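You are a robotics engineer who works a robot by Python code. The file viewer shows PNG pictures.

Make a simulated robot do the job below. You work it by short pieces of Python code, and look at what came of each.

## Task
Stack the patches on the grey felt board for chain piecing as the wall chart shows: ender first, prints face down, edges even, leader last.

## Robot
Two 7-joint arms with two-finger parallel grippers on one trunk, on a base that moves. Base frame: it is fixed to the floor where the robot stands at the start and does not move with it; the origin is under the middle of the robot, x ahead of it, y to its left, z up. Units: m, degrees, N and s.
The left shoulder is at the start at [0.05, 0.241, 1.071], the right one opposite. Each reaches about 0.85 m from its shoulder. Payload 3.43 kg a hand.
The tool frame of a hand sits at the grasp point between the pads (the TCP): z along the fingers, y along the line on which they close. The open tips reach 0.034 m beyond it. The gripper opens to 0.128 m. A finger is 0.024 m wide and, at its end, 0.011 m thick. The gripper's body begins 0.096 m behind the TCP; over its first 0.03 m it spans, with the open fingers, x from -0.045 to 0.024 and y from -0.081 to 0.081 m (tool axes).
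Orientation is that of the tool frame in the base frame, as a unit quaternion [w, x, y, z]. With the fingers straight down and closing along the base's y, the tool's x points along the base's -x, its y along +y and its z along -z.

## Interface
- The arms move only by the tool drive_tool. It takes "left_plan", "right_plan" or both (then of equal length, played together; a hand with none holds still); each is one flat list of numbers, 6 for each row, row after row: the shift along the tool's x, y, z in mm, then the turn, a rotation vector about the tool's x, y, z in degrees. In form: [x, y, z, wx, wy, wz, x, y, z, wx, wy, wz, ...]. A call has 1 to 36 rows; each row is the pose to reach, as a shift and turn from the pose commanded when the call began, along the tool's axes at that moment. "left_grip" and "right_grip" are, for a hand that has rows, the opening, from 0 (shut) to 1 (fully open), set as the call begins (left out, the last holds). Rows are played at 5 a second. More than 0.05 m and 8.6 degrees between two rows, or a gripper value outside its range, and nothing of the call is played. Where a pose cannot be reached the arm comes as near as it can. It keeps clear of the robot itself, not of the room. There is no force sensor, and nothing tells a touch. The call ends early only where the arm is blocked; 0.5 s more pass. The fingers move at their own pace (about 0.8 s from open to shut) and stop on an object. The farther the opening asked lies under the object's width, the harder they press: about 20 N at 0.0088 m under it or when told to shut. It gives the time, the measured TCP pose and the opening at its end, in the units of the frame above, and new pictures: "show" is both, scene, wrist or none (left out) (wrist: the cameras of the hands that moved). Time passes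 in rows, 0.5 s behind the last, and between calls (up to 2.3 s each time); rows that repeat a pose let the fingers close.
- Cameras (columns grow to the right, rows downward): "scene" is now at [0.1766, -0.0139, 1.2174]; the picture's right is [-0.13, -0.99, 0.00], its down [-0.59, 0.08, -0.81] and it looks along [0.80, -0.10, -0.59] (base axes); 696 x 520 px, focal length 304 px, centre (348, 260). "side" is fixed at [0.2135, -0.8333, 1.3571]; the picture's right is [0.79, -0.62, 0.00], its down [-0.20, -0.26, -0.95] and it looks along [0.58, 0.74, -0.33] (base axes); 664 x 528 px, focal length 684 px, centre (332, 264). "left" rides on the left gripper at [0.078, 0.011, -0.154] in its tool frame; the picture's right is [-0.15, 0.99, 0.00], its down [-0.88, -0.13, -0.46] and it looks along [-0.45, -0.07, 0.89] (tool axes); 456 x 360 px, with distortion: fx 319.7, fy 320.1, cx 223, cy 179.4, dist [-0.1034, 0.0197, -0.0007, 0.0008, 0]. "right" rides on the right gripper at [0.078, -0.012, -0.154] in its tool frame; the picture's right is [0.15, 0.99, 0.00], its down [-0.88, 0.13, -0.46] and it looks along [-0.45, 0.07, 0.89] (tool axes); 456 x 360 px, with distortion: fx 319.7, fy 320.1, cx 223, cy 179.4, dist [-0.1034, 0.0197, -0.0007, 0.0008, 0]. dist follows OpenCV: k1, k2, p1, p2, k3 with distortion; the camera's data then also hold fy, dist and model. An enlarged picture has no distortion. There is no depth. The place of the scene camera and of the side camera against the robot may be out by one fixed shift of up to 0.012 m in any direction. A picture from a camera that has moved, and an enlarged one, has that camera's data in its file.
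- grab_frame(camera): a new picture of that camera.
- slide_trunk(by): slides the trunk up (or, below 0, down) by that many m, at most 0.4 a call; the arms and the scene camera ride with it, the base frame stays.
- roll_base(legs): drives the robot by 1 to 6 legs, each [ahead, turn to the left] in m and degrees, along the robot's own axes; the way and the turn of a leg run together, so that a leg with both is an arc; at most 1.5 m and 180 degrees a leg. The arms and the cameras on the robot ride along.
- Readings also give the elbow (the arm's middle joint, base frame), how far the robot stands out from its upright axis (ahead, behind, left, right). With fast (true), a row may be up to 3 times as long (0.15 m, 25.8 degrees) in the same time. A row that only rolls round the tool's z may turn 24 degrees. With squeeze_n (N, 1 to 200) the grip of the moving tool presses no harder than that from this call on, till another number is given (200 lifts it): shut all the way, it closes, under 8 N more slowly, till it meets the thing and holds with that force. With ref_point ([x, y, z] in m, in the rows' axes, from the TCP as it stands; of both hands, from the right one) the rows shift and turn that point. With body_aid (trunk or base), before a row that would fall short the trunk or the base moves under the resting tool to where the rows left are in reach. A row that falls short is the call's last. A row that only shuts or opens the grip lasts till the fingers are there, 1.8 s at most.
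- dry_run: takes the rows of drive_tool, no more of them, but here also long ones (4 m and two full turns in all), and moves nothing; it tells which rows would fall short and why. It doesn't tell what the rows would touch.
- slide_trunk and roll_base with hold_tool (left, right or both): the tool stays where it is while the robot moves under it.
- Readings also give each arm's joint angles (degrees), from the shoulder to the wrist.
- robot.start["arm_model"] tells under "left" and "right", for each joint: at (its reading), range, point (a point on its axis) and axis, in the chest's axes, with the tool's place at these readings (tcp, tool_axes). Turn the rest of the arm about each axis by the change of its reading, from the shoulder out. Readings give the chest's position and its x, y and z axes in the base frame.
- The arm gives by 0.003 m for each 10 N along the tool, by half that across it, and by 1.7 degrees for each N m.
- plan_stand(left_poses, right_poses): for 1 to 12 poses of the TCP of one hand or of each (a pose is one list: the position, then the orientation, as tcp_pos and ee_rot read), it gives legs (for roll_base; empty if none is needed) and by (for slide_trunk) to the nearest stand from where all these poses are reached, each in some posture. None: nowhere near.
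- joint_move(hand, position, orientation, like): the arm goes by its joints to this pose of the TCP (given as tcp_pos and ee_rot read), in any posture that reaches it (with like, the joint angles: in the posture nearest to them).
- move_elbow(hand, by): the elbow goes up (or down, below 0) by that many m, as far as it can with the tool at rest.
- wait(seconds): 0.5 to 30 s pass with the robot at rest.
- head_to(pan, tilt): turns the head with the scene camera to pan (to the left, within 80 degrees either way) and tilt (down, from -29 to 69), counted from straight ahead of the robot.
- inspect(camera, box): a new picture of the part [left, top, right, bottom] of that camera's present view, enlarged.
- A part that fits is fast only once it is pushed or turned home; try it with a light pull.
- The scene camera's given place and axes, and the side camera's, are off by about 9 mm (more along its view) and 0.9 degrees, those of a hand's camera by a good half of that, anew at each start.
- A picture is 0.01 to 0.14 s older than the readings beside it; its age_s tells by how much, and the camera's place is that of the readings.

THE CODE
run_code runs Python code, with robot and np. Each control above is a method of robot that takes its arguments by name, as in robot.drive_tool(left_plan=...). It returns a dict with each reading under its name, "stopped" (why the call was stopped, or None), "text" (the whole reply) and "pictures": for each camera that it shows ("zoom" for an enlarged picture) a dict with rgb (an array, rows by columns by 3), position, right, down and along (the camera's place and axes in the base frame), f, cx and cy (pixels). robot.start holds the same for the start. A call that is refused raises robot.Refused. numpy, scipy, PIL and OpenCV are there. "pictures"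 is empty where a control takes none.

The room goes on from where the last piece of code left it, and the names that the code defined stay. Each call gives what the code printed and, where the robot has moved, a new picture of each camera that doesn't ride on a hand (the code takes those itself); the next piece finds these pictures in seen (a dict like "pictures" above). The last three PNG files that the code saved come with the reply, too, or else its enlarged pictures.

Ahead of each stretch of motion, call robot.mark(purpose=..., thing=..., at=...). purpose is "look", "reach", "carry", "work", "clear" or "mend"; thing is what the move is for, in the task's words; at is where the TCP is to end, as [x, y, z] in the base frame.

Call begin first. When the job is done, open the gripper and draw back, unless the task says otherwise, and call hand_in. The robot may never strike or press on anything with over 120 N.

Request:
begin()

```text
The code runs in /workdir/runs/start0.
t: 0.0
left_tcp_pos: [0.3278, 0.1774, 1.2105]
left_ee_rot: [0.0, -0.001, 1.0, -0.001]
left_opening: 0.1283
left_joint angles: [151.5, 34.1, -101.8, 86.6, 141.1, -115.2, 59.2]
left_elbow: [0.1822, 0.3977, 1.3101]
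right_tcp_pos: [0.4085, -0.164, 1.2687]
right_ee_rot: [0.002, 0.001, 1.0, 0.003]
right_opening: 0.128
right_joint angles: [161.2, 7.0, -145.0, 51.5, -18.0, 115.2, -155.7]
right_elbow: [0.1656, -0.2666, 1.3586]
trunk travel left (down, up): [-0.242, 0.159]
robot x, y, heading: [0.0, -0.0002, 0.1]
stands out: [0.453, 0.28, 0.467, 0.337]
chest position: [-0.0007, 0.0005, 1.0719]
chest axes: [[1.0, 0.0, 0.0], [0.0, 1.0, 0.0], [0.0, 0.0, 1.0]]
head pan, tilt: [-7.4, 36.2]
at 0 s; pictures: scene, side
```

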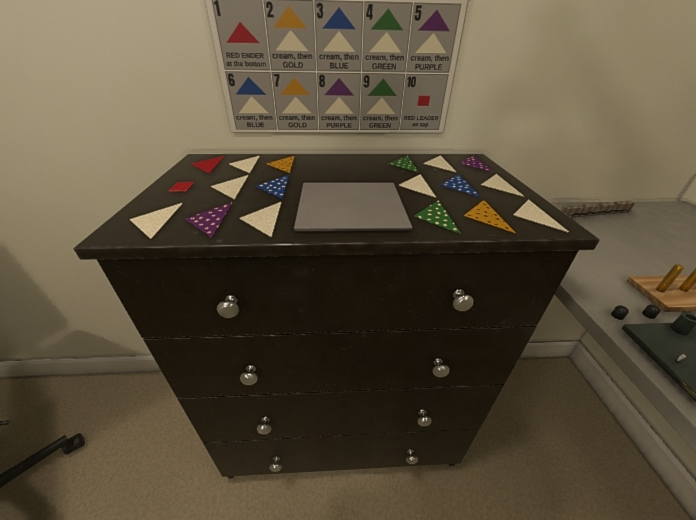

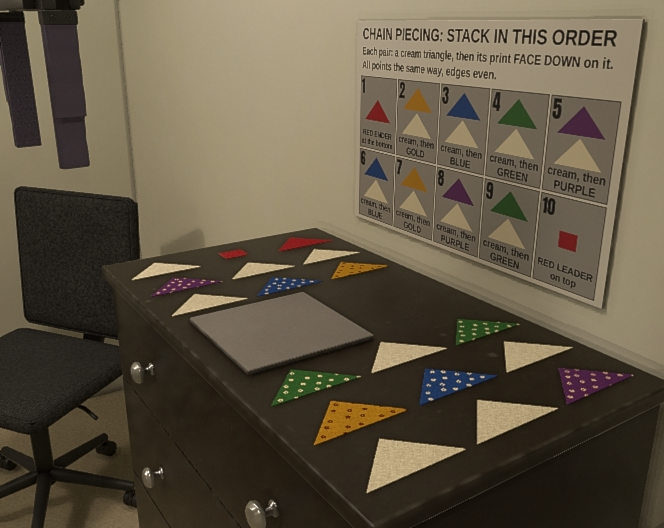

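```python
print(robot.start.keys())
print(robot.start['arm_model'])
for k,v in robot.start['pictures'].items():
    print(k,{a:(b if a!='rgb' else b.shape) for a,b in v.items()})
r=robot.inspect(camera='side',box=[340,0,664,320])
r=robot.inspect(camera='scene',box=[110,140,350,260])
r=robot.inspect(camera='scene',box=[350,140,590,260])
print(r['text'])
```

```text
dict_keys(['stopped', 'text', 't', 'left_tcp_pos', 'left_ee_rot', 'left_opening', 'left_joint angles', 'left_elbow', 'right_tcp_pos', 'right_ee_rot', 'right_opening', 'right_joint angles', 'right_elbow', 'trunk travel left (down, up)', 'robot x, y, heading', 'stands out', 'chest position', 'chest axes', 'head pan, tilt', 'pictures', 'arm_model'])
{'left': {'at': [151.5, 34.07, -101.81, 86.6, 141.14, -115.17, 59.25], 'range': [[-66.0, 170.0], [-23.0, 147.0], [-147.0, 147.0], [2.0, 144.0], [-164.0, 164.0], [-115.0, 115.0], [-172.0, 172.0]], 'point': [[0.05, 0.1768, 0.0], [0.05, 0.2412, 0.0], [0.0868, 0.2933, 0.0677], [0.1813, 0.3986, 0.2334], [0.2333, 0.3363, 0.2884], [0.328, 0.1779, 0.3755], [0.328, 0.1778, 0.3205]], 'axis': [[0.0, -1.0, 0.0], [-0.8789, 0.0, 0.4771], [-0.3952, -0.5603, -0.728], [0.8055, 0.1696, -0.5678], [-0.4642, 0.7761, -0.4268], [-0.8583, -0.5131, 0.0005], [-0.0004, 0.0018, 1.0]], 'slides': [False, False, False, False, False, False, False], 'tcp': [0.3281, 0.1775, 0.1395], 'tool_axes': [[-1.0, -0.002, -0.0004], [-0.002, 1.0, -0.0018], [0.0004, -0.0018, -1.0]]}, 'right': {'at': [161.16, 7.01, -145.01, 51.49, -17.95, 115.16, -155.66], 'range': [[-66.0, 170.0], [-23.0, 147.0], [-147.0, 147.0], [2.0, 144.0], [-164.0, 164.0], [-115.0, 115.0], [-172.0, 172.0]], 'point': [[0.05, -0.1767, 0.0], [0.05, -0.2411, 0.0], [0.0798, -0.2525, 0.0874], [0.1653, -0.2676, 0.2872], [0.2395, -0.2411, 0.3456], [0.4076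, -0.1658, 0.4333], [0.4078, -0.1656, 0.3783]], 'axis': [[0.0, -1.0, 0.0], [0.9464, 0.0, -0.3229], [0.3205, -0.1221, 0.9394], [-0.5104, 0.8132, 0.2798], [0.824, 0.3694, 0.4296], [-0.4097, 0.9122, 0.0015], [0.0039, 0.0034, -1.0]], 'slides': [False, False, False, False, False, False, False], 'tcp': [0.4085, -0.165, 0.1973], 'tool_axes': [[-1.0, 0.0027, -0.0039], [0.0027, 1.0, 0.0034], [0.0039, 0.0034, -1.0]]}}
scene {'position': array([ 0.1766, -0.0139,  1.2174]), 'right': array([-0.1295, -0.9916,  0.    ]), 'down': array([-0.5853,  0.0764, -0.8072]), 'along': array([ 0.8004, -0.1045, -0.5903]), 'f': 304.1, 'cx': 348.0, 'cy': 260.0, 'age_s': 0.119, 'rgb': (520, 696, 3)}
right {'position': array([ 0.3306, -0.1783,  1.4211]), 'right': array([-0.1414,  0.9899,  0.0045]), 'down': array([0.8791, 0.1234, 0.4604]), 'along': array([ 0.4551,  0.0691, -0.8877]), 'f': 319.7, 'cx': 223.0, 'cy': 179.4, 'fy': 320.1, 'dist': array([-0.1034,  0.0197, -0.0007,  0.0008,  0.    ]), 'model': 'radial', 'age_s': 0.108, 'rgb': (360, 456, 3)}
left {'position': array([0.2505, 0.1887, 1.3632]), 'right': array([ 0.1427,  0.9897, -0.0015]), 'down': array([ 0.8808, -0.1263,  0.4563]), 'along': array([ 0.4514, -0.0665, -0.8898]), 'f': 319.7, 'cx': 223.0, 'cy': 179.4, 'fy': 320.1, 'dist': array([-0.1034,  0.0197, -0.0007,  0.0008,  0.    ]), 'model': 'radial', 'age_s': 0.13, 'rgb': (360, 456, 3)}
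side {'position': array([ 0.2135, -0.8333,  1.3571]), 'right': array([ 0.7876, -0.6161,  0.    ]), 'down': array([-0.2005, -0.2563, -0.9456]), 'along': array([ 0.5826,  0.7448, -0.3254]), 'f': 684.1, 'cx': 332.0, 'cy': 264.0, 'age_s': 0.115, 'rgb': (528, 664, 3)}
2.90 times; it has an f, cx and cy of its own
at 0 s; pictures: 002_zoom.png, 003_zoom.png, 004_zoom.png
```

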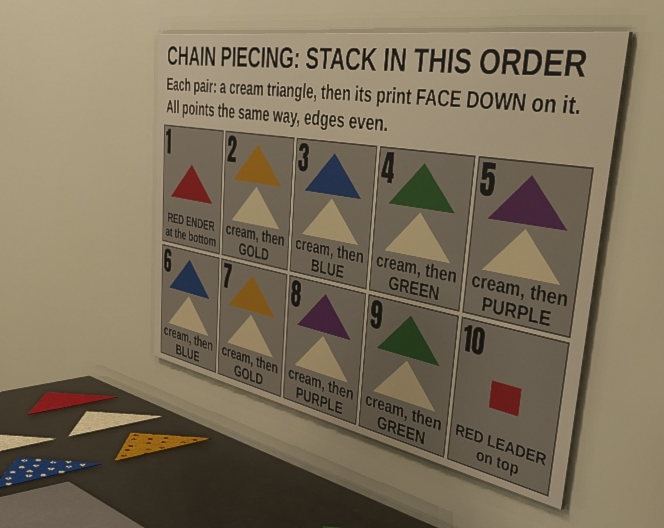

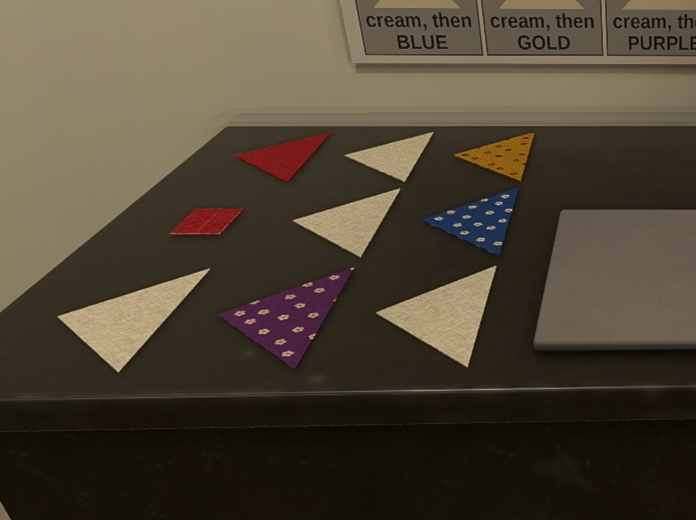

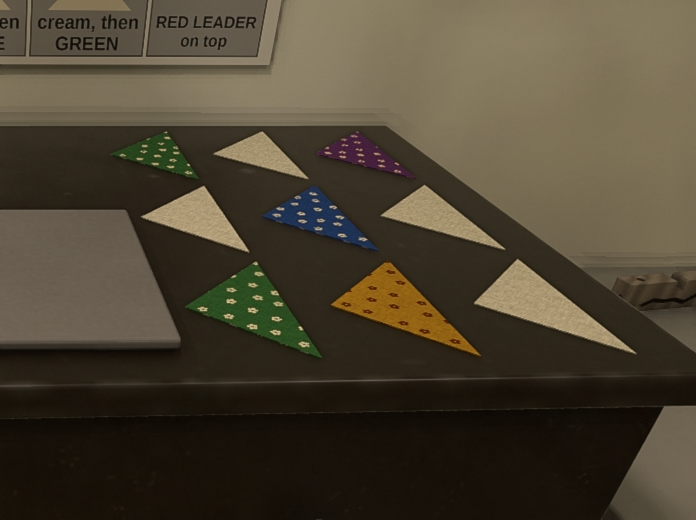

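```python
r=robot.inspect(camera='side',box=[250,350,480,510])
r=robot.inspect(camera='side',box=[110,215,400,390])
r=robot.inspect(camera='side',box=[355,425,475,505])
```

```text
at 0 s; pictures: 005_zoom.png, 006_zoom.png, 007_zoom.png
```

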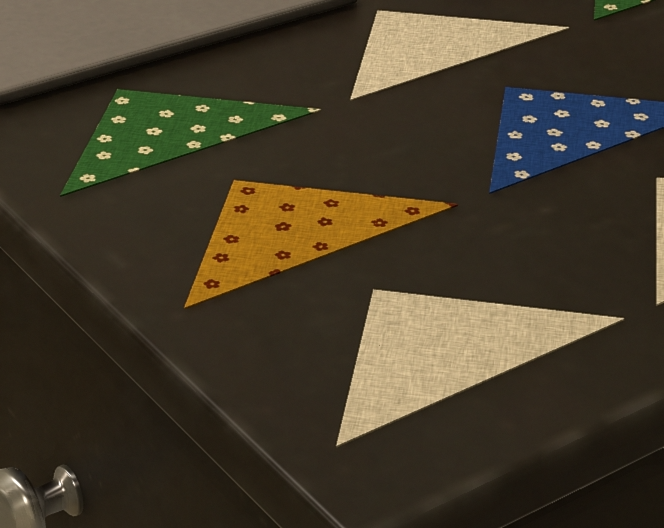

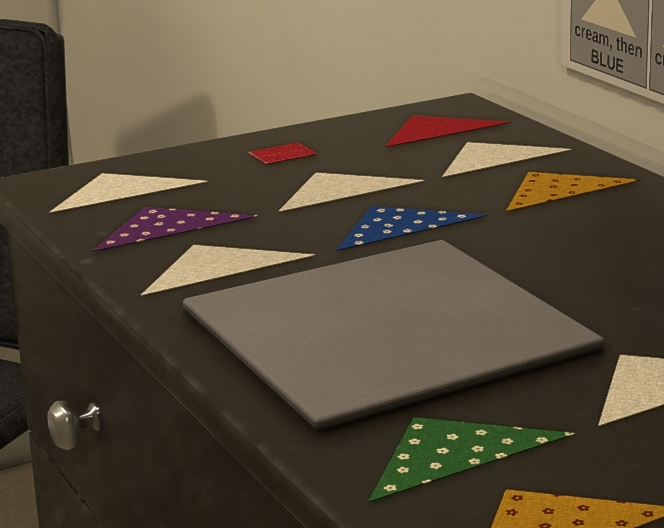

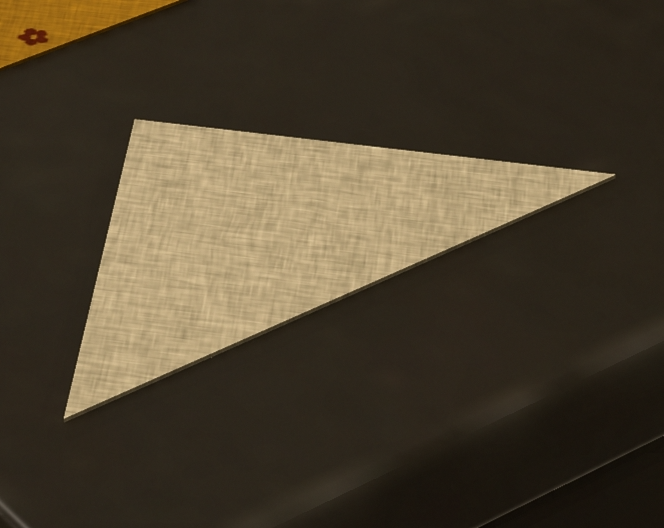

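```python
from PIL import Image
import cv2
from scipy.spatial.transform import Rotation as Rot
a=robot.grab_frame(camera='left'); b=robot.grab_frame(camera='right')
print(a['text'])
Image.fromarray(np.hstack([a['pictures']['left']['rgb'],b['pictures']['right']['rgb']])).resize((1824,720),Image.LANCZOS).save('h.png')
import os; print(os.listdir('.'))
```

```text
taken
['now.json', '.link', '.new', '.mark', 'h.png', '.shown', 'printed.txt', 'pics']
at 0 s; pictures: h.png
```

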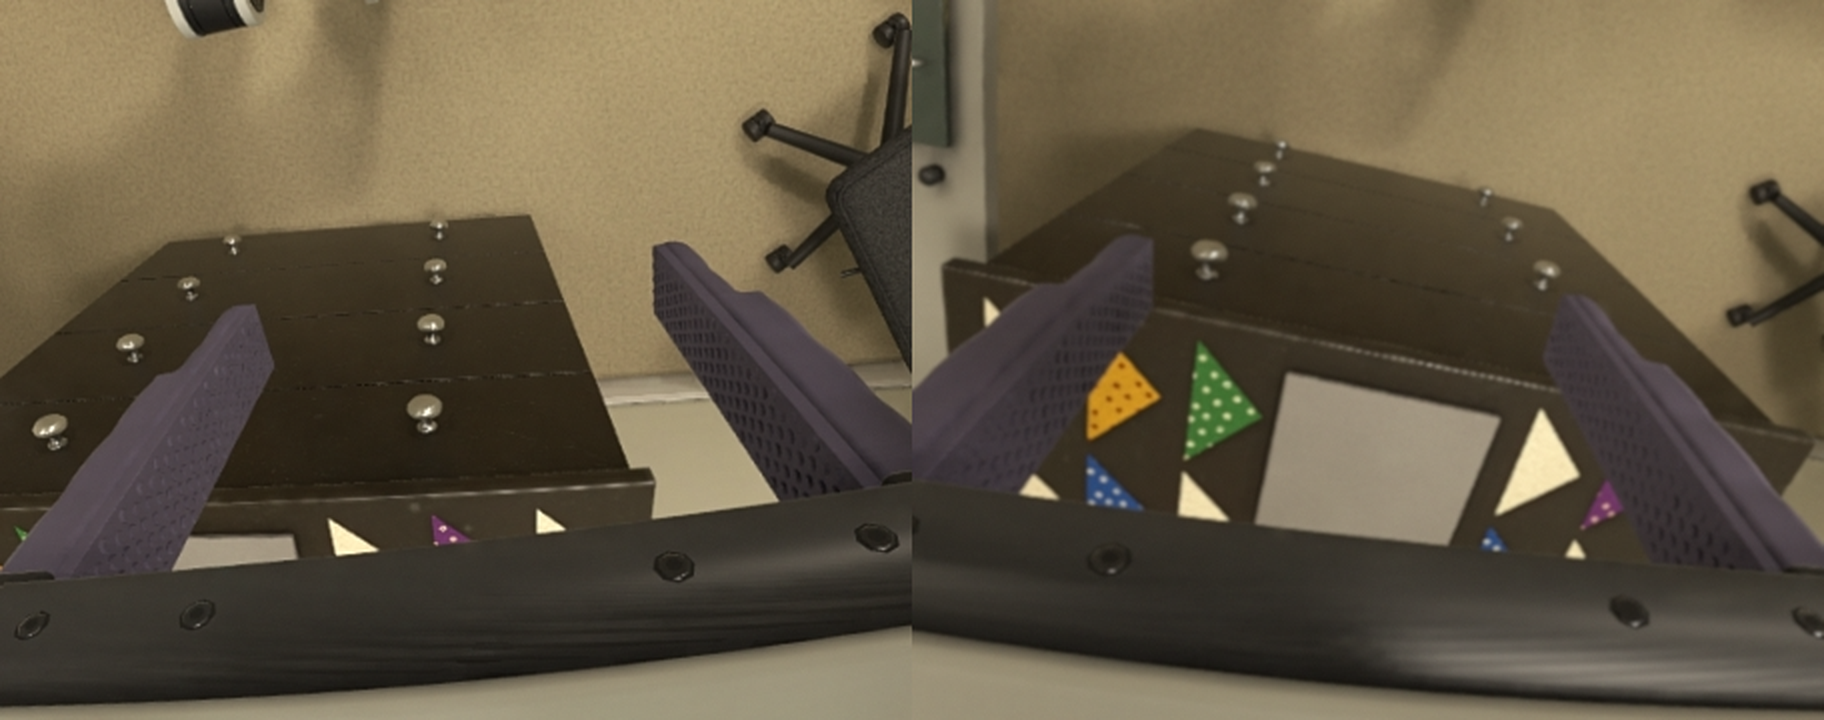

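```python
def ray(p,u,v):
    u=np.atleast_1d(np.array(u,float)); v=np.atleast_1d(np.array(v,float))
    if 'dist' in p and p.get('dist') is not None:
        K=np.array([[p['f'],0,p['cx']],[0,p.get('fy',p['f']),p['cy']],[0,0,1]])
        n=cv2.undistortPoints(np.stack([u,v],1).reshape(-1,1,2),K,np.array(p['dist'],float)).reshape(-1,2)
        x,y=n[:,0],n[:,1]
    else:
        x=(u-p['cx'])/p['f']; y=(v-p['cy'])/p.get('fy',p['f'])
    d=x[:,None]*p['right']+y[:,None]*p['down']+p['along']
    return d/np.linalg.norm(d,axis=1)[:,None]
def hit(p,u,v,z):
    d=ray(p,u,v); t=(z-p['position'][2])/d[:,2]
    return p['position']+t[:,None]*d
def proj(p,X):
    X=np.atleast_2d(X)-p['position']
    x=X@p['right']/(X@p['along']); y=X@p['down']/(X@p['along'])
    if 'dist' in p and p.get('dist') is not None:
        k1,k2,p1,p2,k3=p['dist']; r2=x*x+y*y; s=1+k1*r2+k2*r2*r2+k3*r2**3
        x,y=x*s+2*p1*x*y+p2*(r2+2*x*x), y*s+p1*(r2+2*y*y)+2*p2*x*y
    return np.stack([p['cx']+p['f']*x,p['cy']+p.get('fy',p['f'])*y],1)
def tri(obs):
    A=np.zeros((3,3)); b=np.zeros(3); L=[]
    for p,(u,v) in obs:
        d=ray(p,u,v)[0]; M=np.eye(3)-np.outer(d,d); A+=M; b+=M@p['position']; L.append((M,p['position']))
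    X=np.linalg.solve(A,b)
    return X,[np.linalg.norm(M@(X-o)) for M,o in L]
S0=robot.start['pictures']['scene']; D0=robot.start['pictures']['side']
z1=robot.inspect(camera='scene',box=[110,140,350,260])['pictures']['zoom']
z2=robot.inspect(camera='scene',box=[350,140,590,260])['pictures']['zoom']
z3=robot.inspect(camera='side',box=[110,215,400,390])['pictures']['zoom']
z4=robot.inspect(camera='side',box=[250,350,480,510])['pictures']['zoom']
print({k:v for k,v in z1.items() if k!='rgb'})
print({k:v for k,v in z3.items() if k!='rgb'})
for o in [[(z1,(57,317)),(z3,(101,173))],[(z1,(119,373)),(z3,(49,212))],[(z1,(210,268)),(z3,(207,181))],
 [(z1,(376,313)),(z3,(193,245))],[(z1,(467,368)),(z3,(140,295))],[(z1,(496,265)),(z3,(315,254))],
 [(z1,(236,156)),(z3,(411,115))],[(z1,(331,132)),(z3,(509,122))],
 [(z2,(186,307)),(z4,(118,89))],[(z2,(322,358)),(z4,(60,196))],[(z2,(255,261)),(z4,(320,110))],
 [(z2,(474,302)),(z4,(373,290))],[(z2,(637,353)),(z4,(336,446))],[(z2,(517,260)),(z4,(624,319))],
 [(z1,(561,210)),(z3,(443,240))],[(z1,(534,345)),(z3,(183,299))],[(z2,(180,343)),(z3,(319,420))],[(z2,(126,210)),(z3,(603,341))]]:
    X,e=tri(o); print(X.round(4),np.round(e,4))
```

```text
{'position': array([ 0.1766, -0.0139,  1.2174]), 'right': array([-0.1295, -0.9916,  0.    ]), 'down': array([-0.5853,  0.0764, -0.8072]), 'along': array([ 0.8004, -0.1045, -0.5903]), 'f': 881.9, 'cx': 690.2, 'cy': 434.0, 'age_s': 0.119}
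{'position': array([ 0.2135, -0.8333,  1.3571]), 'right': array([ 0.7876, -0.6161,  0.    ]), 'down': array([-0.2005, -0.2563, -0.9456]), 'along': array([ 0.5826,  0.7448, -0.3254]), 'f': 1566.3, 'cx': 508.3, 'cy': 175.8, 'age_s': 0.115}
[0.6888 0.3013 0.9567] [0.0053 0.0053]
[0.6209 0.2422 0.9554] [0.0046 0.0046]
[0.7455 0.23   0.9574] [0.0054 0.0054]
[0.6733 0.1135 0.9558] [0.0042 0.0042]
[0.6048 0.0545 0.9548] [0.0034 0.0034]
[0.7308 0.044  0.9565] [0.004 0.004]
[0.97   0.2739 0.959 ] [0.0049 0.0049]
[1.0279 0.2062 0.9584] [0.0053 0.0053]
[ 0.647  -0.1965  0.9549] [0.002 0.002]
[ 0.5787 -0.2552  0.9543] [0.0019 0.0019]
[ 0.7051 -0.2636  0.9544] [0.0025 0.0025]
[ 0.6315 -0.3796  0.9544] [0.0016 0.0016]
[ 0.5628 -0.4386  0.9542] [0.0007 0.0007]
[ 0.6895 -0.4469  0.953 ] [0.0008 0.0008]
[ 8.077e-01 -7.000e-04  9.621e-01] [0.0039 0.0039]
[0.6169 0.0174 0.9606] [0.0026 0.0026]
[ 0.5982 -0.1768  0.9597] [0.001 0.001]
[ 0.787  -0.1936  0.9608] [0.0034 0.0034]
at 0 s; pictures: 011_zoom.png, 012_zoom.png, 013_zoom.png
```

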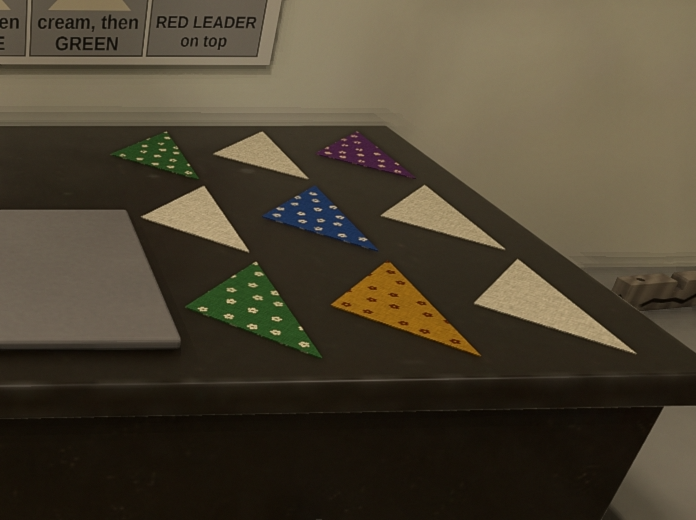

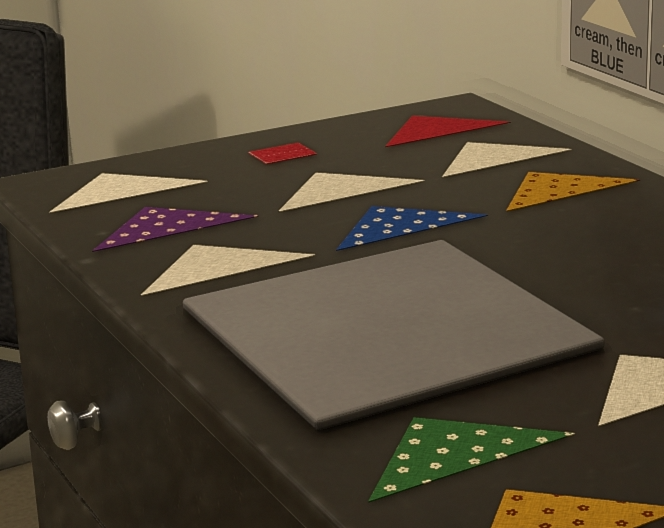

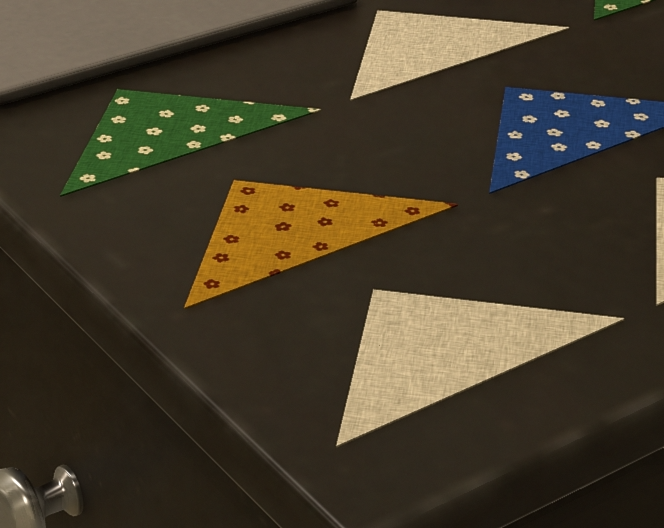

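```python
r=robot.inspect(camera='side',box=[0,70,125,180])
r=robot.inspect(camera='side',box=[210,215,340,275])
r=robot.inspect(camera='left',box=[300,100,420,200])
```

```text
at 0 s; pictures: 014_zoom.png, 015_zoom.png, 016_zoom.png
```

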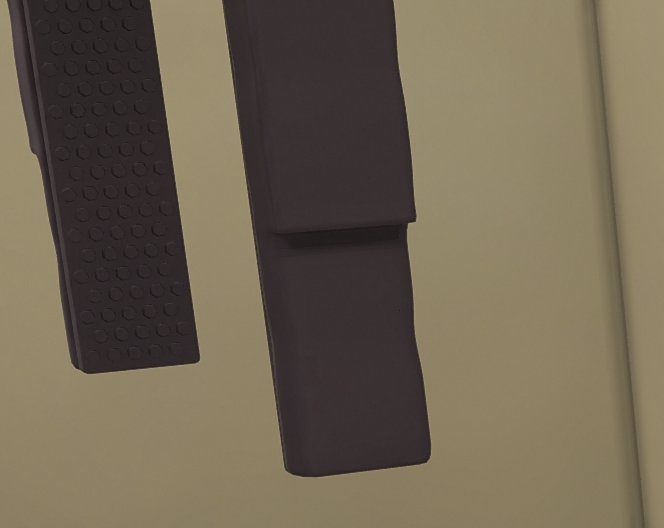

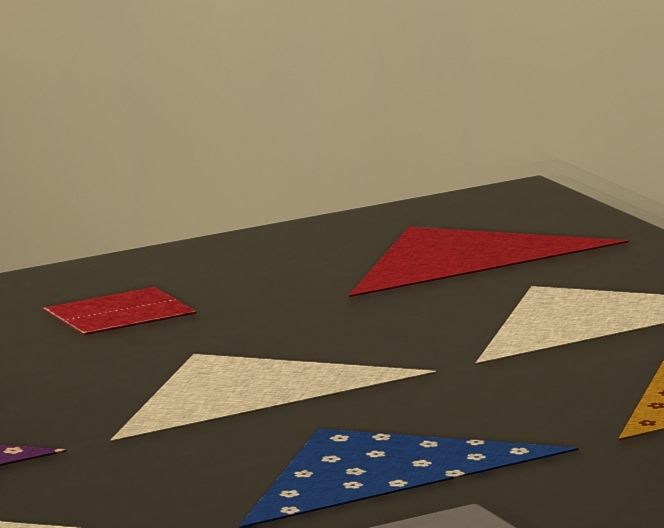

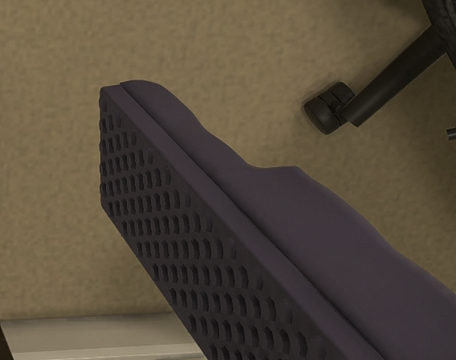

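```python
from scipy.ndimage import map_coordinates, gaussian_filter
ZT=0.956
def H(p,pts): 
    pts=np.array(pts,float); return hit(p,pts[:,0],pts[:,1],ZT)
# corner order: apex, near acute, far acute
rough={
 'red':H(z1,[(236,156),(288,182),(331,132)]),'cL3':H(z1,[(344,155),(405,182),(434,132)]),'goldL':H(z1,[(454,155),(521,181),(535,132)]),
 'cL2':H(z1,[(293,220),(361,258),(401,188)]),'blueL':H(z1,[(421,220),(500,256),(518,187)]),
 'cL1':H(z1,[(57,317),(119,373),(210,268)]),'purpL':H(z1,[(218,315),(296,370),(355,266)]),'cL0':H(z1,[(376,313),(467,368),(496,265)]),
 'sq':H(z1,[(169,235),(221,234),(243,208),(193,208)]),
 'greenR3':H(z2,[(111,154),(200,180),(166,131)]),'cR3':H(z2,[(214,153),(309,179),(263,131)]),'purpR':H(z2,[(317,153),(417,179),(357,130)]),
 'cR0':H(z2,[(141,216),(250,252),(204,185)]),'blueR':H(z2,[(262,215),(378,251),(314,185)]),'cR2':H(z2,[(381,215),(506,249),(424,185)]),
 'greenR1':H(z2,[(186,307),(322,358),(255,261)]),'goldR':H(z2,[(331,304),(481,356),(387,260)]),'cR1':H(z2,[(474,302),(637,353),(517,260)])}
def fit_poly(rgb,c,w=8,iters=3,sig=0.8,lo=0.08,hi=0.92,mask=None):
    img=gaussian_filter(rgb.astype(float),(sig,sig,0)); c=np.array(c,float); n=len(c)
    for it in range(iters):
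        cen=c.mean(0); lines=[]; res=[]
        for i in range(n):
            a,b=c[i],c[(i+1)%n]; L=np.linalg.norm(b-a); t=(b-a)/L; nr=np.array([t[1],-t[0]])
            if nr@(a-cen)<0: nr=-nr
            s=np.linspace(lo,hi,max(12,int(L/2))); o=np.arange(-w,w+.01,0.25)
            P=a+s[:,None,None]*(b-a)+o[None,:,None]*nr
            V=np.stack([map_coordinates(img[...,k],[P[...,1],P[...,0]],order=1,mode='nearest') for k in range(3)],-1)
            I=V.max(-1)
            G=-(I[:,4:]-I[:,:-4]); oo=o[2:-2]
            j=G.argmax(1); g=G.max(1)
            Wt=np.clip(G-0.5*g[:,None],0,None)*(np.abs(oo[None]-oo[j][:,None])<2.5)
            e=(Wt*oo).sum(1)/(Wt.sum(1)+1e-9)
            ok=(g>2)&(P[:,:,0].min(1)>0)&(P[:,:,0].max(1)<rgb.shape[1]-1)&(P[:,:,1].min(1)>0)&(P[:,:,1].max(1)<rgb.shape[0]-1)
            if mask is not None:
                ok&=map_coordinates(mask.astype(float),[P[...,1],P[...,0]],order=0,mode='nearest').min(1)>0.5
            if ok.sum()<5: return None,None
            ss,ee=s[ok],e[ok]; best=None; rs=np.random.RandomState(0)
            for k in range(80):
                i1,i2=rs.choice(len(ss),2,replace=False)
                if abs(ss[i1]-ss[i2])<0.15*(ss.max()-ss.min()): continue
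                m=(ee[i1]-ee[i2])/(ss[i1]-ss[i2]); r=np.abs(ee-ee[i1]-m*(ss-ss[i1]))
                sc=np.minimum(r,0.8).sum()
                if best is None or sc<best[0]: best=(sc,r<0.8)
            inl=best[1]; m,q=np.polyfit(ss[inl],ee[inl],1)
            pa=a+q*nr; pb=b+(m+q)*nr
            lines.append(np.cross([*pa,1],[*pb,1])); res.append(inl.sum()/len(s))
        c=np.array([(lambda x:x[:2]/x[2])(np.cross(lines[i-1],lines[i])) for i in range(n)])
        w=max(3,w*0.6)
    return c,res
def zoom_at(cam,base,X,margin=10,minw=None):
    px=proj(base,X); h,w=base['rgb'].shape[:2]
    cx,cy=(px.min(0)+px.max(0))/2; bw=max(np.ptp(px[:,0])+2*margin,(np.ptp(px[:,1])+2*margin)*w/h,minw or w/6); bh=bw*h/w
    l=min(max(cx-bw/2,0),w-bw); t=min(max(cy-bh/2,0),h-bh)
    return robot.inspect(camera=cam,box=[int(l),int(t),int(l+bw),int(t+bh)])['pictures']['zoom']
def draw(rgb,c,col=(0,255,255)):
    im=np.ascontiguousarray(rgb.copy())
    for x in c: cv2.circle(im,(int(round(x[0])),int(round(x[1]))),3,col,1)
    return im
OBS=[]  # (cam, pic-meta, name, idx, uv)
def meta(p): return {k:v for k,v in p.items() if k!='rgb'}
tiles={'scene':[],'side':[]}
for name,X in rough.items():
    for cam,base in (('scene',S0),('side',D0)):
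        z=zoom_at(cam,base,X,margin=14)
        c0=proj(z,X)
        # coarse shift by mask correlation
        I=z['rgb'].max(-1).astype(np.float32); I=np.clip(I,45,85)
        T=np.zeros(I.shape,np.float32); cv2.fillPoly(T,[np.round(c0).astype(np.int32)],1.0)
        T=T*1.0-0.5*(cv2.dilate(T,np.ones((15,15)))-T)*2
        from scipy.signal import fftconvolve
        C=fftconvolve(I-65,T[::-1,::-1],mode='same'); h,w=I.shape; R=90
        sub=C[h//2-R:h//2+R,w//2-R:w//2+R]; j=np.unravel_index(sub.argmax(),sub.shape)
        c0=c0+[j[1]-R,j[0]-R]
        c,res=fit_poly(z['rgb'],c0,w=14,iters=4)
        if c is None: print(name,cam,'fail'); continue
        tiles[cam].append(cv2.resize(draw(z['rgb'],c),(332,260)))
        for i,uv in enumerate(c): OBS.append((cam,meta(z),name,i,uv))
        Y=hit(z,c[:,0],c[:,1],ZT)
        print(name,cam,np.round(res,2),np.round(np.linalg.norm(Y-np.roll(Y,-1,0),axis=1)*1000,1),Y.mean(0).round(4))
for cam in tiles:
    t=tiles[cam]+[np.zeros_like(tiles[cam][0])]*(18-len(tiles[cam]))
    Image.fromarray(np.vstack([np.hstack(t[i*6:i*6+6]) for i in range(3)])).save(cam+'_t.png')
```

```text
red scene [1. 1. 1.] [ 96.1 130.8  91.8] [0.992  0.2412 0.956 ]
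red side [1. 1. 1.] [ 90.7 126.7  89.7] [0.9623 0.2243 0.956 ]
cL3 scene [1. 1. 1.] [ 96.1 131.2  91.8] [0.98   0.1451 0.956 ]
cL3 side [1. 1. 1.] [ 90.7 127.   89.9] [0.9545 0.1322 0.956 ]
goldL scene [1.   1.   0.92] [ 94.8 129.5  90.7] [0.9684 0.0501 0.956 ]
goldL side [1.   0.97 0.91] [ 90.3 126.6  89.6] [0.9466 0.0403 0.956 ]
cL2 scene [1. 1. 1.] [ 95.5 131.   92.3] [0.8344 0.1566 0.956 ]
cL2 side [1. 1. 1.] [ 90.6 126.9  89.9] [0.813  0.1427 0.956 ]
blueL scene [1.   0.95 0.94] [ 94.4 129.9  91. ] [0.8234 0.0613 0.956 ]
blueL side [1.   0.94 0.92] [ 89.9 126.1  89.3] [0.8052 0.0508 0.956 ]
cL1 scene [1. 1. 1.] [ 96.1 132.2  93.6] [0.6983 0.2647 0.956 ]
cL1 side [1. 1. 1.] [ 90.8 127.1  90.2] [0.6791 0.2452 0.956 ]
purpL scene [0.82 0.99 0.95] [ 94.9 130.8  92.3] [0.6882 0.168  0.956 ]
purpL side [1.   1.   0.91] [ 90.2 126.3  89.6] [0.6716 0.1533 0.956 ]
cL0 scene [1. 1. 1.] [ 94.7 130.8  91.9] [0.678  0.0725 0.956 ]
cL0 side [1. 1. 1.] [ 90.3 126.5  89.6] [0.6641 0.0615 0.956 ]
sq scene [1. 1. 1. 1.] [37.1 48.1 37.3 48.6] [0.8466 0.2641 0.956 ]
sq side [1. 1. 1. 1.] [35.4 46.1 35.6 46. ] [0.8214 0.2455 0.956 ]
greenR3 scene [0.61 0.92 1.  ] [ 92.2 126.8  87.4] [ 0.9305 -0.2588  0.956 ]
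greenR3 side [1.   0.93 1.  ] [ 89.7 125.9  88.9] [ 0.9207 -0.2642  0.956 ]
cR3 scene [1. 1. 1.] [ 92.4 127.4  87.7] [ 0.9191 -0.3492  0.956 ]
cR3 side [1. 1. 1.] [ 89.7 125.8  88.8] [ 0.913  -0.3551  0.956 ]
purpR scene [0.73 1.   0.8 ] [ 90.5 124.7  85.3] [ 0.9085 -0.4388  0.956 ]
purpR side [0.82 0.99 0.96] [ 89.4 125.5  88.6] [ 0.9052 -0.4459  0.956 ]
cR0 scene [1. 1. 1.] [ 92.8 128.4  89. ] [ 0.788  -0.2485  0.956 ]
cR0 side [1. 1. 1.] [ 89.7 125.9  89. ] [ 0.78   -0.2536  0.956 ]
blueR scene [0.83 0.93 0.9 ] [ 91.5 126.8  87.4] [ 0.7777 -0.3393  0.956 ]
blueR side [1.   0.96 0.93] [ 89.4 125.5  88.7] [ 0.7724 -0.3446  0.956 ]
cR2 scene [1. 1. 1.] [ 91.  126.4  87.1] [ 0.7676 -0.4291  0.956 ]
cR2 side [1. 1. 1.] [ 89.3 125.5  88.6] [ 0.7649 -0.4352  0.956 ]
greenR1 scene [0.71 0.94 1.  ] [ 91.9 127.9  88.8] [ 0.6453 -0.2383  0.956 ]
greenR1 side [1.   0.97 1.  ] [ 89.4 125.7  88.9] [ 0.6393 -0.243   0.956 ]
goldR scene [1.   0.99 0.92] [ 91.3 127.3  88.2] [ 0.6358 -0.3294  0.956 ]
goldR side [1.  1.  0.9] [ 89.3 125.5  88.8] [ 0.6319 -0.3339  0.956 ]
cR1 scene [1. 1. 1.] [ 90.7 126.8  87.4] [ 0.6263 -0.4194  0.956 ]
cR1 side [1. 1. 1.] [ 89.1 125.3  88.6] [ 0.6245 -0.4246  0.956 ]
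at 0 s; pictures: scene_t.png, side_t.png
```

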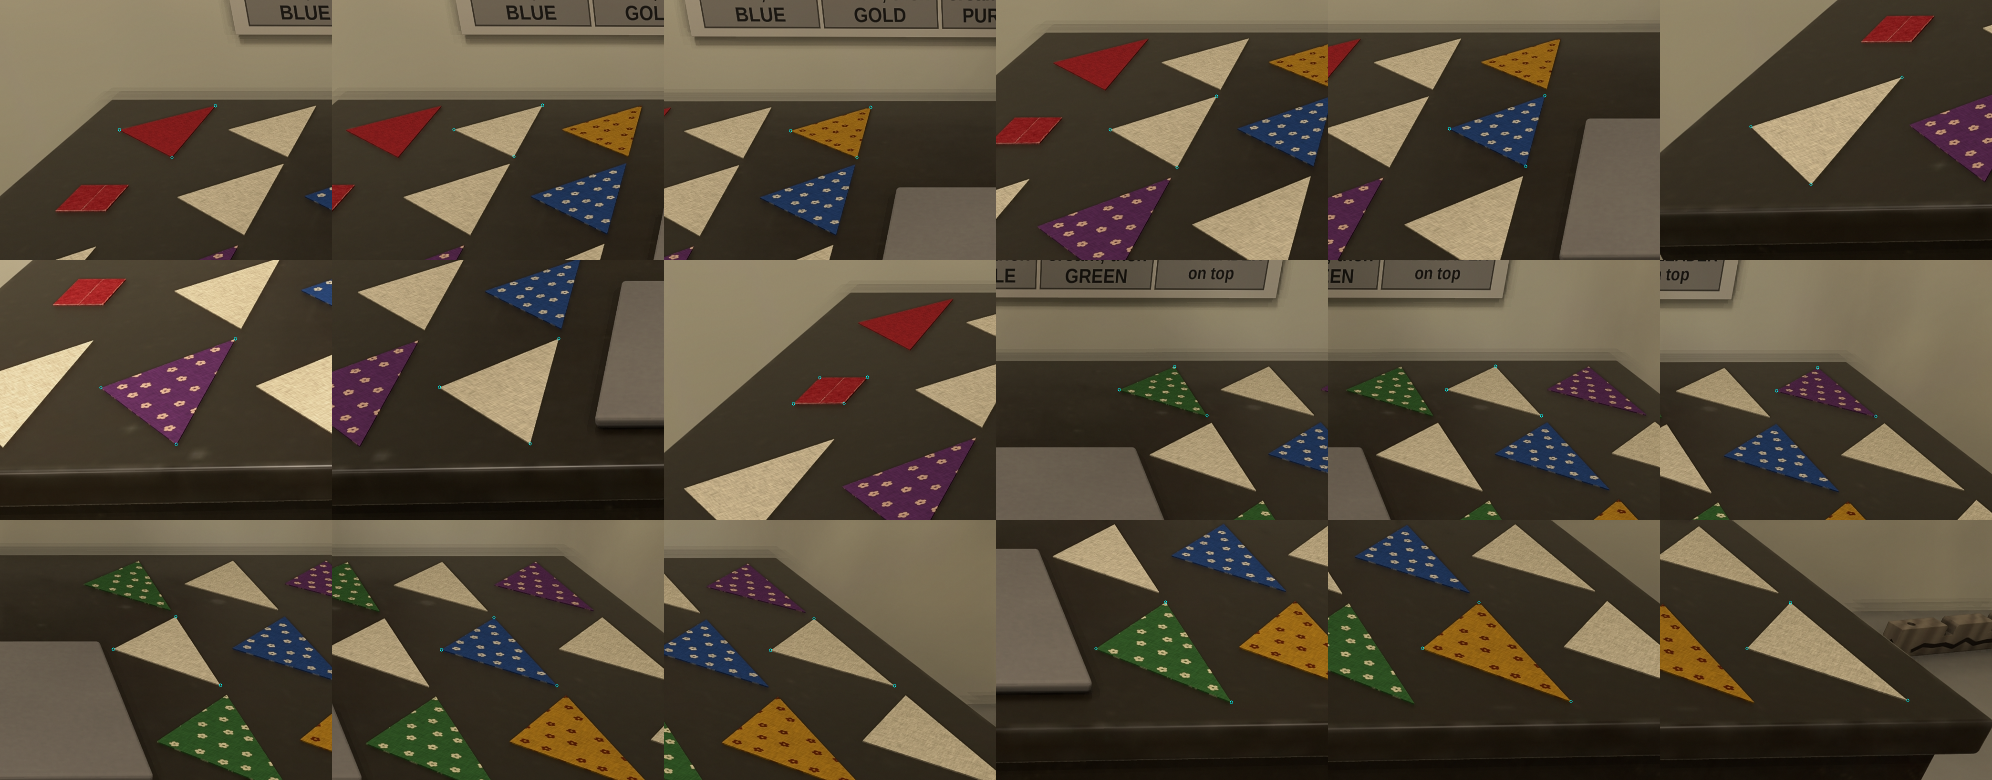

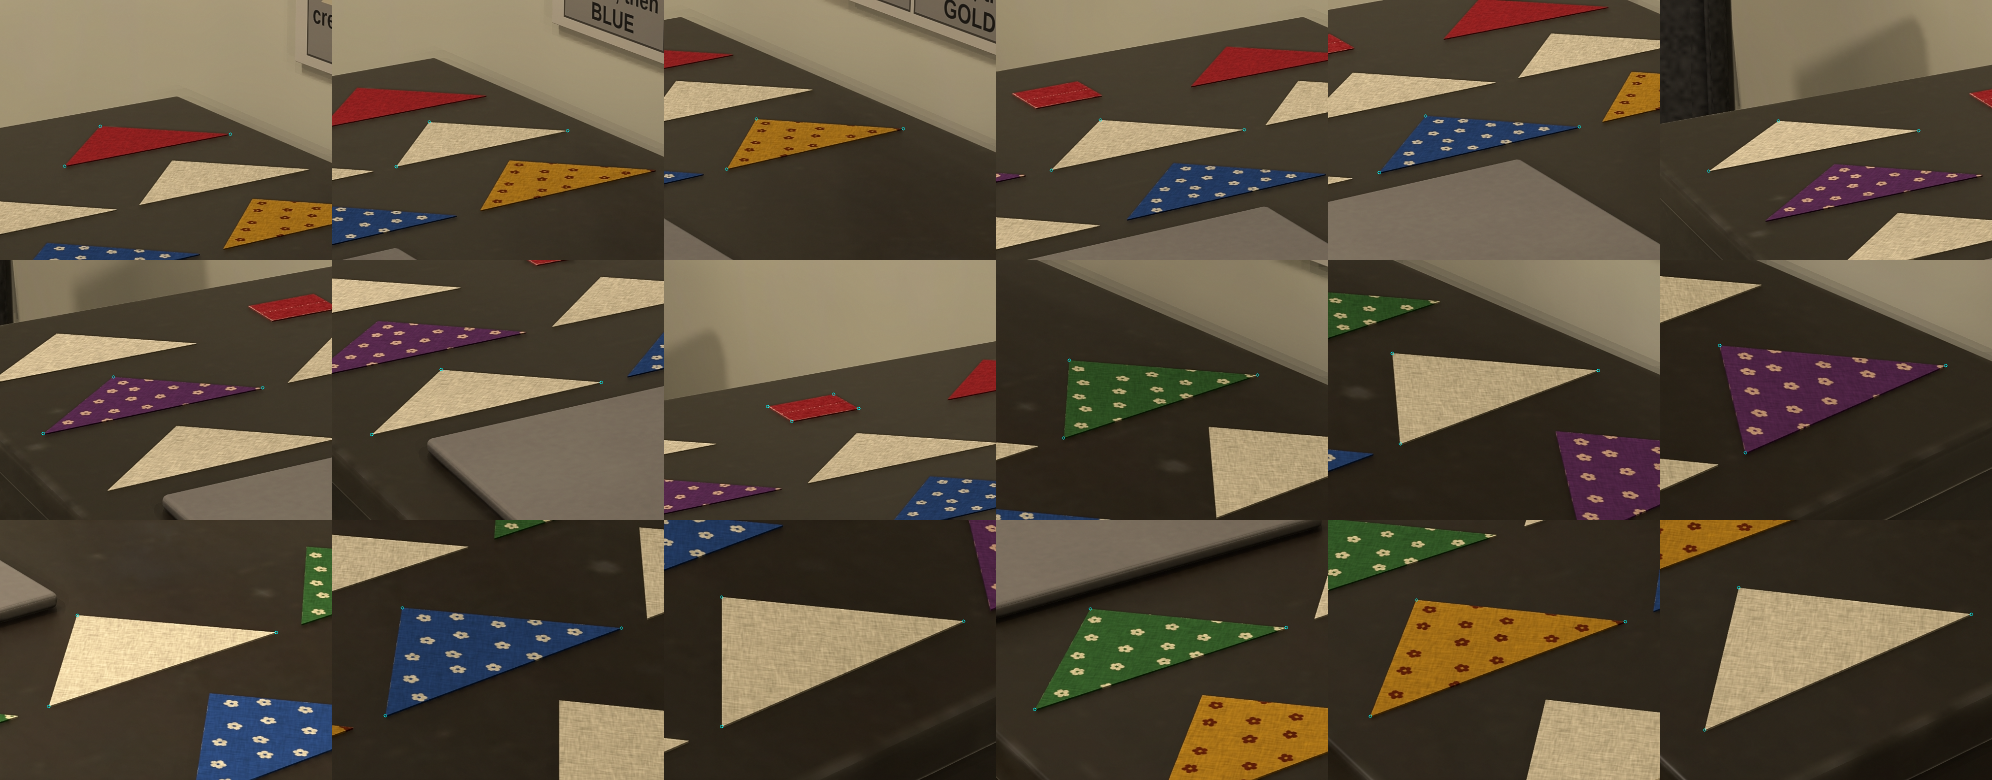

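```python
L0=a['pictures']['left']; R0=b['pictures']['right']
print('wheel',hit(L0,[100,128,90],[17,10,5],0.08))
for uv in [[(S0,(228,307)),(D0,(137,372))],[(S0,(463,300)),(D0,(257,514))],[(S0,(228,307)),(L0,(212,205))],[(S0,(276,465)),(L0,(219,113))],[(S0,(412,457)),(L0,(116,122))],[(S0,(248,376)),(L0,(215,163))]]:
    print(tri(uv))
print('front edge scene',H(S0,[(75,247),(599,240),(190,154),(507,154)]))
print('side',H(D0,[(104,266),(318,228)]))
robot.inspect(camera='left',box=[40,0,260,100])
robot.inspect(camera='right',box=[60,150,200,260])
robot.inspect(camera='right',box=[240,180,380,290])
```

```text
wheel [[ 0.16881238 -0.26231033  0.08      ]
 [ 0.16399215 -0.15234774  0.08      ]
 [ 0.12230626 -0.28799278  0.08      ]]
(array([0.57873056, 0.14425095, 0.83352777]), [np.float64(0.004470104003411477), np.float64(0.0044701040034114264)])
(array([ 0.54523746, -0.2716982 ,  0.83417288]), [np.float64(0.0017946485643643485), np.float64(0.0017946485643644244)])
(array([0.54256362, 0.12734809, 0.87669731]), [np.float64(0.0028305669354521355), np.float64(0.0028305669354521446)])
(array([0.5370053 , 0.1331035 , 0.29010533]), [np.float64(0.00380205463395601), np.float64(0.003802054633956085)])
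(array([ 0.52820558, -0.24926416,  0.23505034]), [np.float64(0.004377102542898509), np.float64(0.004377102542898577)])
(array([0.53978765, 0.12935143, 0.6977008 ]), [np.float64(0.004473732479259373), np.float64(0.004473732479259236)])
front edge scene [[ 0.61948873  0.35408893  0.956     ]
 [ 0.53278414 -0.46544112  0.956     ]
 [ 1.0834027   0.31107527  0.956     ]
 [ 0.96918023 -0.56354252  0.956     ]]
side [[0.60403285 0.32709137 0.956     ]
 [1.05317817 0.28848069 0.956     ]]
at 0 s; pictures: 053_zoom.png, 054_zoom.png, 055_zoom.png
```

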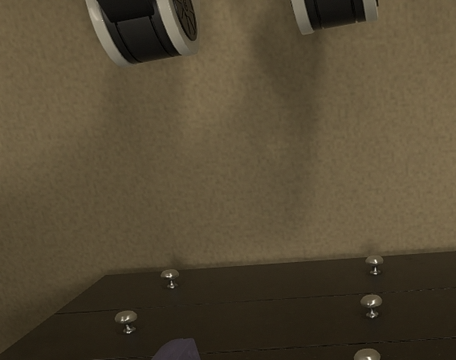

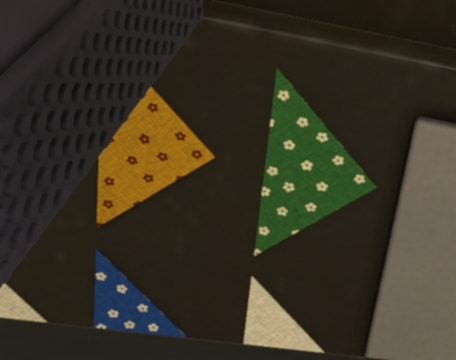

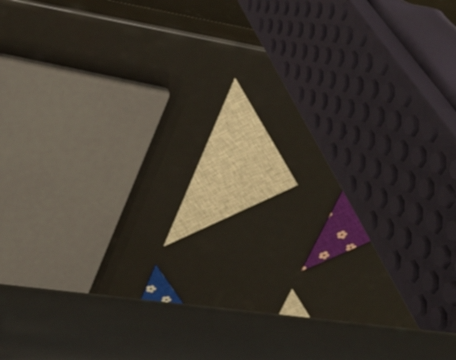

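```python
from scipy.optimize import least_squares
def add_obs(cam,z,name,c0,w=8,idx=None,store=True):
    c,res=fit_poly(z['rgb'],c0,w=w,iters=4)
    print(name,cam,np.round(c,1).tolist(),np.round(res,2))
    if store:
        for i,uv in enumerate(c):
            if idx is None or i in idx: OBS.append((cam,meta(z),name,i,uv))
    return c
zr1=robot.inspect(camera='right',box=[60,150,200,260])['pictures']['zoom']
zr2=robot.inspect(camera='right',box=[240,180,380,290])['pictures']['zoom']
add_obs('right',zr1,'greenR1',[(376,186),(277,68),(254,257)])
add_obs('right',zr2,'cL0',[(298,185),(235,77),(163,247)])
CAMS=['scene','side','left','right']
def corr(p,e,sh=np.zeros(3)):
    R=np.stack([p['right'],p['down'],p['along']],1); U,_,Vt=np.linalg.svd(R); R=U@Vt
    q=dict(p); R2=R@Rot.from_rotvec(e[:3]).as_matrix()
    q['position']=p['position']+R@e[3:6]+sh; q['right'],q['down'],q['along']=R2.T
    return q
NAMES=[n for n in rough if n!='sq']
def tri_pts(x,y,yaw,z,hh,hw):
    c,s=np.cos(yaw),np.sin(yaw); P=np.array([[0,hh/2],[-hw,-hh/2],[hw,-hh/2]])
    return np.c_[P@np.array([[c,s],[-s,c]])+[x,y],np.full(3,z)]
KNOWN=[]  # (cam, meta, X, uv, sigma_m)
def unpack(x):
    E={c:x[6*i:6*i+6] for i,c in enumerate(CAMS)}; z,hh,hw=x[24:27]; sh=x[27:30]
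    P={n:x[30+3*i:33+3*i] for i,n in enumerate(NAMES)}
    return E,z,hh,hw,sh,P
def resid(x,verbose=False):
    E,z,hh,hw,sh,P=unpack(x); r=[]; cache={}
    T={n:tri_pts(*P[n],z,hh,hw) for n in P}
    def cp(cam,m):
        if id(m) not in cache: cache[id(m)]=corr(m,E[cam],sh if cam=='scene' else np.zeros(3))
        return cache[id(m)]
    for cam,m,name,i,uv in OBS:
        if name not in T: continue
        q=cp(cam,m); X=T[name][i]; d=np.linalg.norm(X-q['position'])
        e=(proj(q,X)[0]-uv)/m['f']*d
        r+=list(e/0.0004)
        if verbose and np.abs(e).max()>verbose: print(cam,name,i,(e*1000).round(2))
    for cam,m,X,uv,sg in KNOWN:
        q=cp(cam,m); d=np.linalg.norm(X-q['position']); e=(proj(q,X)[0]-uv)/m['f']*d
        r+=list(e/sg)
        if verbose: print('known',cam,(e*1000).round(2))
    for c in CAMS:
        k=1 if c in('scene','side') else 0.55
        r+=list(E[c][:3]/np.radians(0.6*k))+list(E[c][3:]/(np.array([0.006,0.006,0.009])*k))
    r+=list(sh/0.005)
    return np.array(r)
x0=np.zeros(30+3*len(NAMES)); x0[24:27]=[0.956,0.063,0.063]
for i,n in enumerate(NAMES):
    X=rough[n]; x0[30+3*i:33+3*i]=[*((X[0]+(X[1]+X[2])/2)/2)[:2],-0.085]
def solve(verbose=0.001):
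    global x0,E,ZP,HH,HW,SH,PP
    s=least_squares(resid,x0,loss='soft_l1',f_scale=2,x_scale=0.001); x0=s.x
    E,ZP,HH,HW,SH,PP=unpack(x0); C=np.sqrt(np.diag(np.linalg.inv(s.jac.T@s.jac)))
    resid(x0,verbose)
    for c in CAMS: print(c,np.degrees(E[c][:3]).round(2),(E[c][3:]*1000).round(1))
    print('z,hh,hw',ZP,HH,HW,'sd',C[24:27].round(4),'sh',SH.round(4),'sd patch0',C[30:33].round(4),'rms',np.sqrt(np.mean(s.fun**2)))
solve()
for n in NAMES: print(n,PP[n][:2].round(4),np.degrees(PP[n][2]).round(2))
robot.inspect(camera='side',box=[0,90,111,178])
```

```text
greenR1 right [[376.4, 187.2], [276.5, 66.8], [253.6, 255.8]] [0.96 0.93 1.  ]
cL0 right [[297.8, 184.6], [234.6, 76.4], [162.3, 246.7]] [1. 1. 1.]
scene [ 0.31  0.77 -0.54] [11.6  3.  14.8]
side [-0.28  0.29 -0.06] [-1.1  1.5  1.4]
left [-0.  0. -0.] [-0.  0. -0.]
right [-0.03  0.03 -0.12] [ 2.5  1.1 -4.3]
z,hh,hw 0.9571704002051563 0.06188837115794753 0.06190460307576185 sd [0.0059 0.0008 0.0008] sh [ 0.0009 -0.0074 -0.004 ] sd patch0 [0.0091 0.0074 0.0057] rms 0.348108837905865
red [0.9497 0.2061] -4.6
cL3 [0.9426 0.1174] -4.67
goldL [0.9354 0.0286] -4.6
cL2 [0.8044 0.1284] -4.62
blueL [0.7971 0.0397] -4.56
cL1 [0.6733 0.2281] -4.63
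purpL [0.6662 0.1394] -4.54
cL0 [0.659  0.0507] -4.64
greenR3 [ 0.9116 -0.2673] -4.58
cR3 [ 0.9043 -0.3561] -4.56
purpR [ 0.8974 -0.4449] -4.64
cR0 [ 0.7733 -0.2562] -4.58
blueR [ 0.7662 -0.345 ] -4.6
cR2 [ 0.759  -0.4338] -4.6
greenR1 [ 0.6351 -0.245 ] -4.55
goldR [ 0.628  -0.3338] -4.62
cR1 [ 0.6208 -0.4226] -4.61
at 0 s; pictures: 056_zoom.png, 057_zoom.png, 058_zoom.png
```

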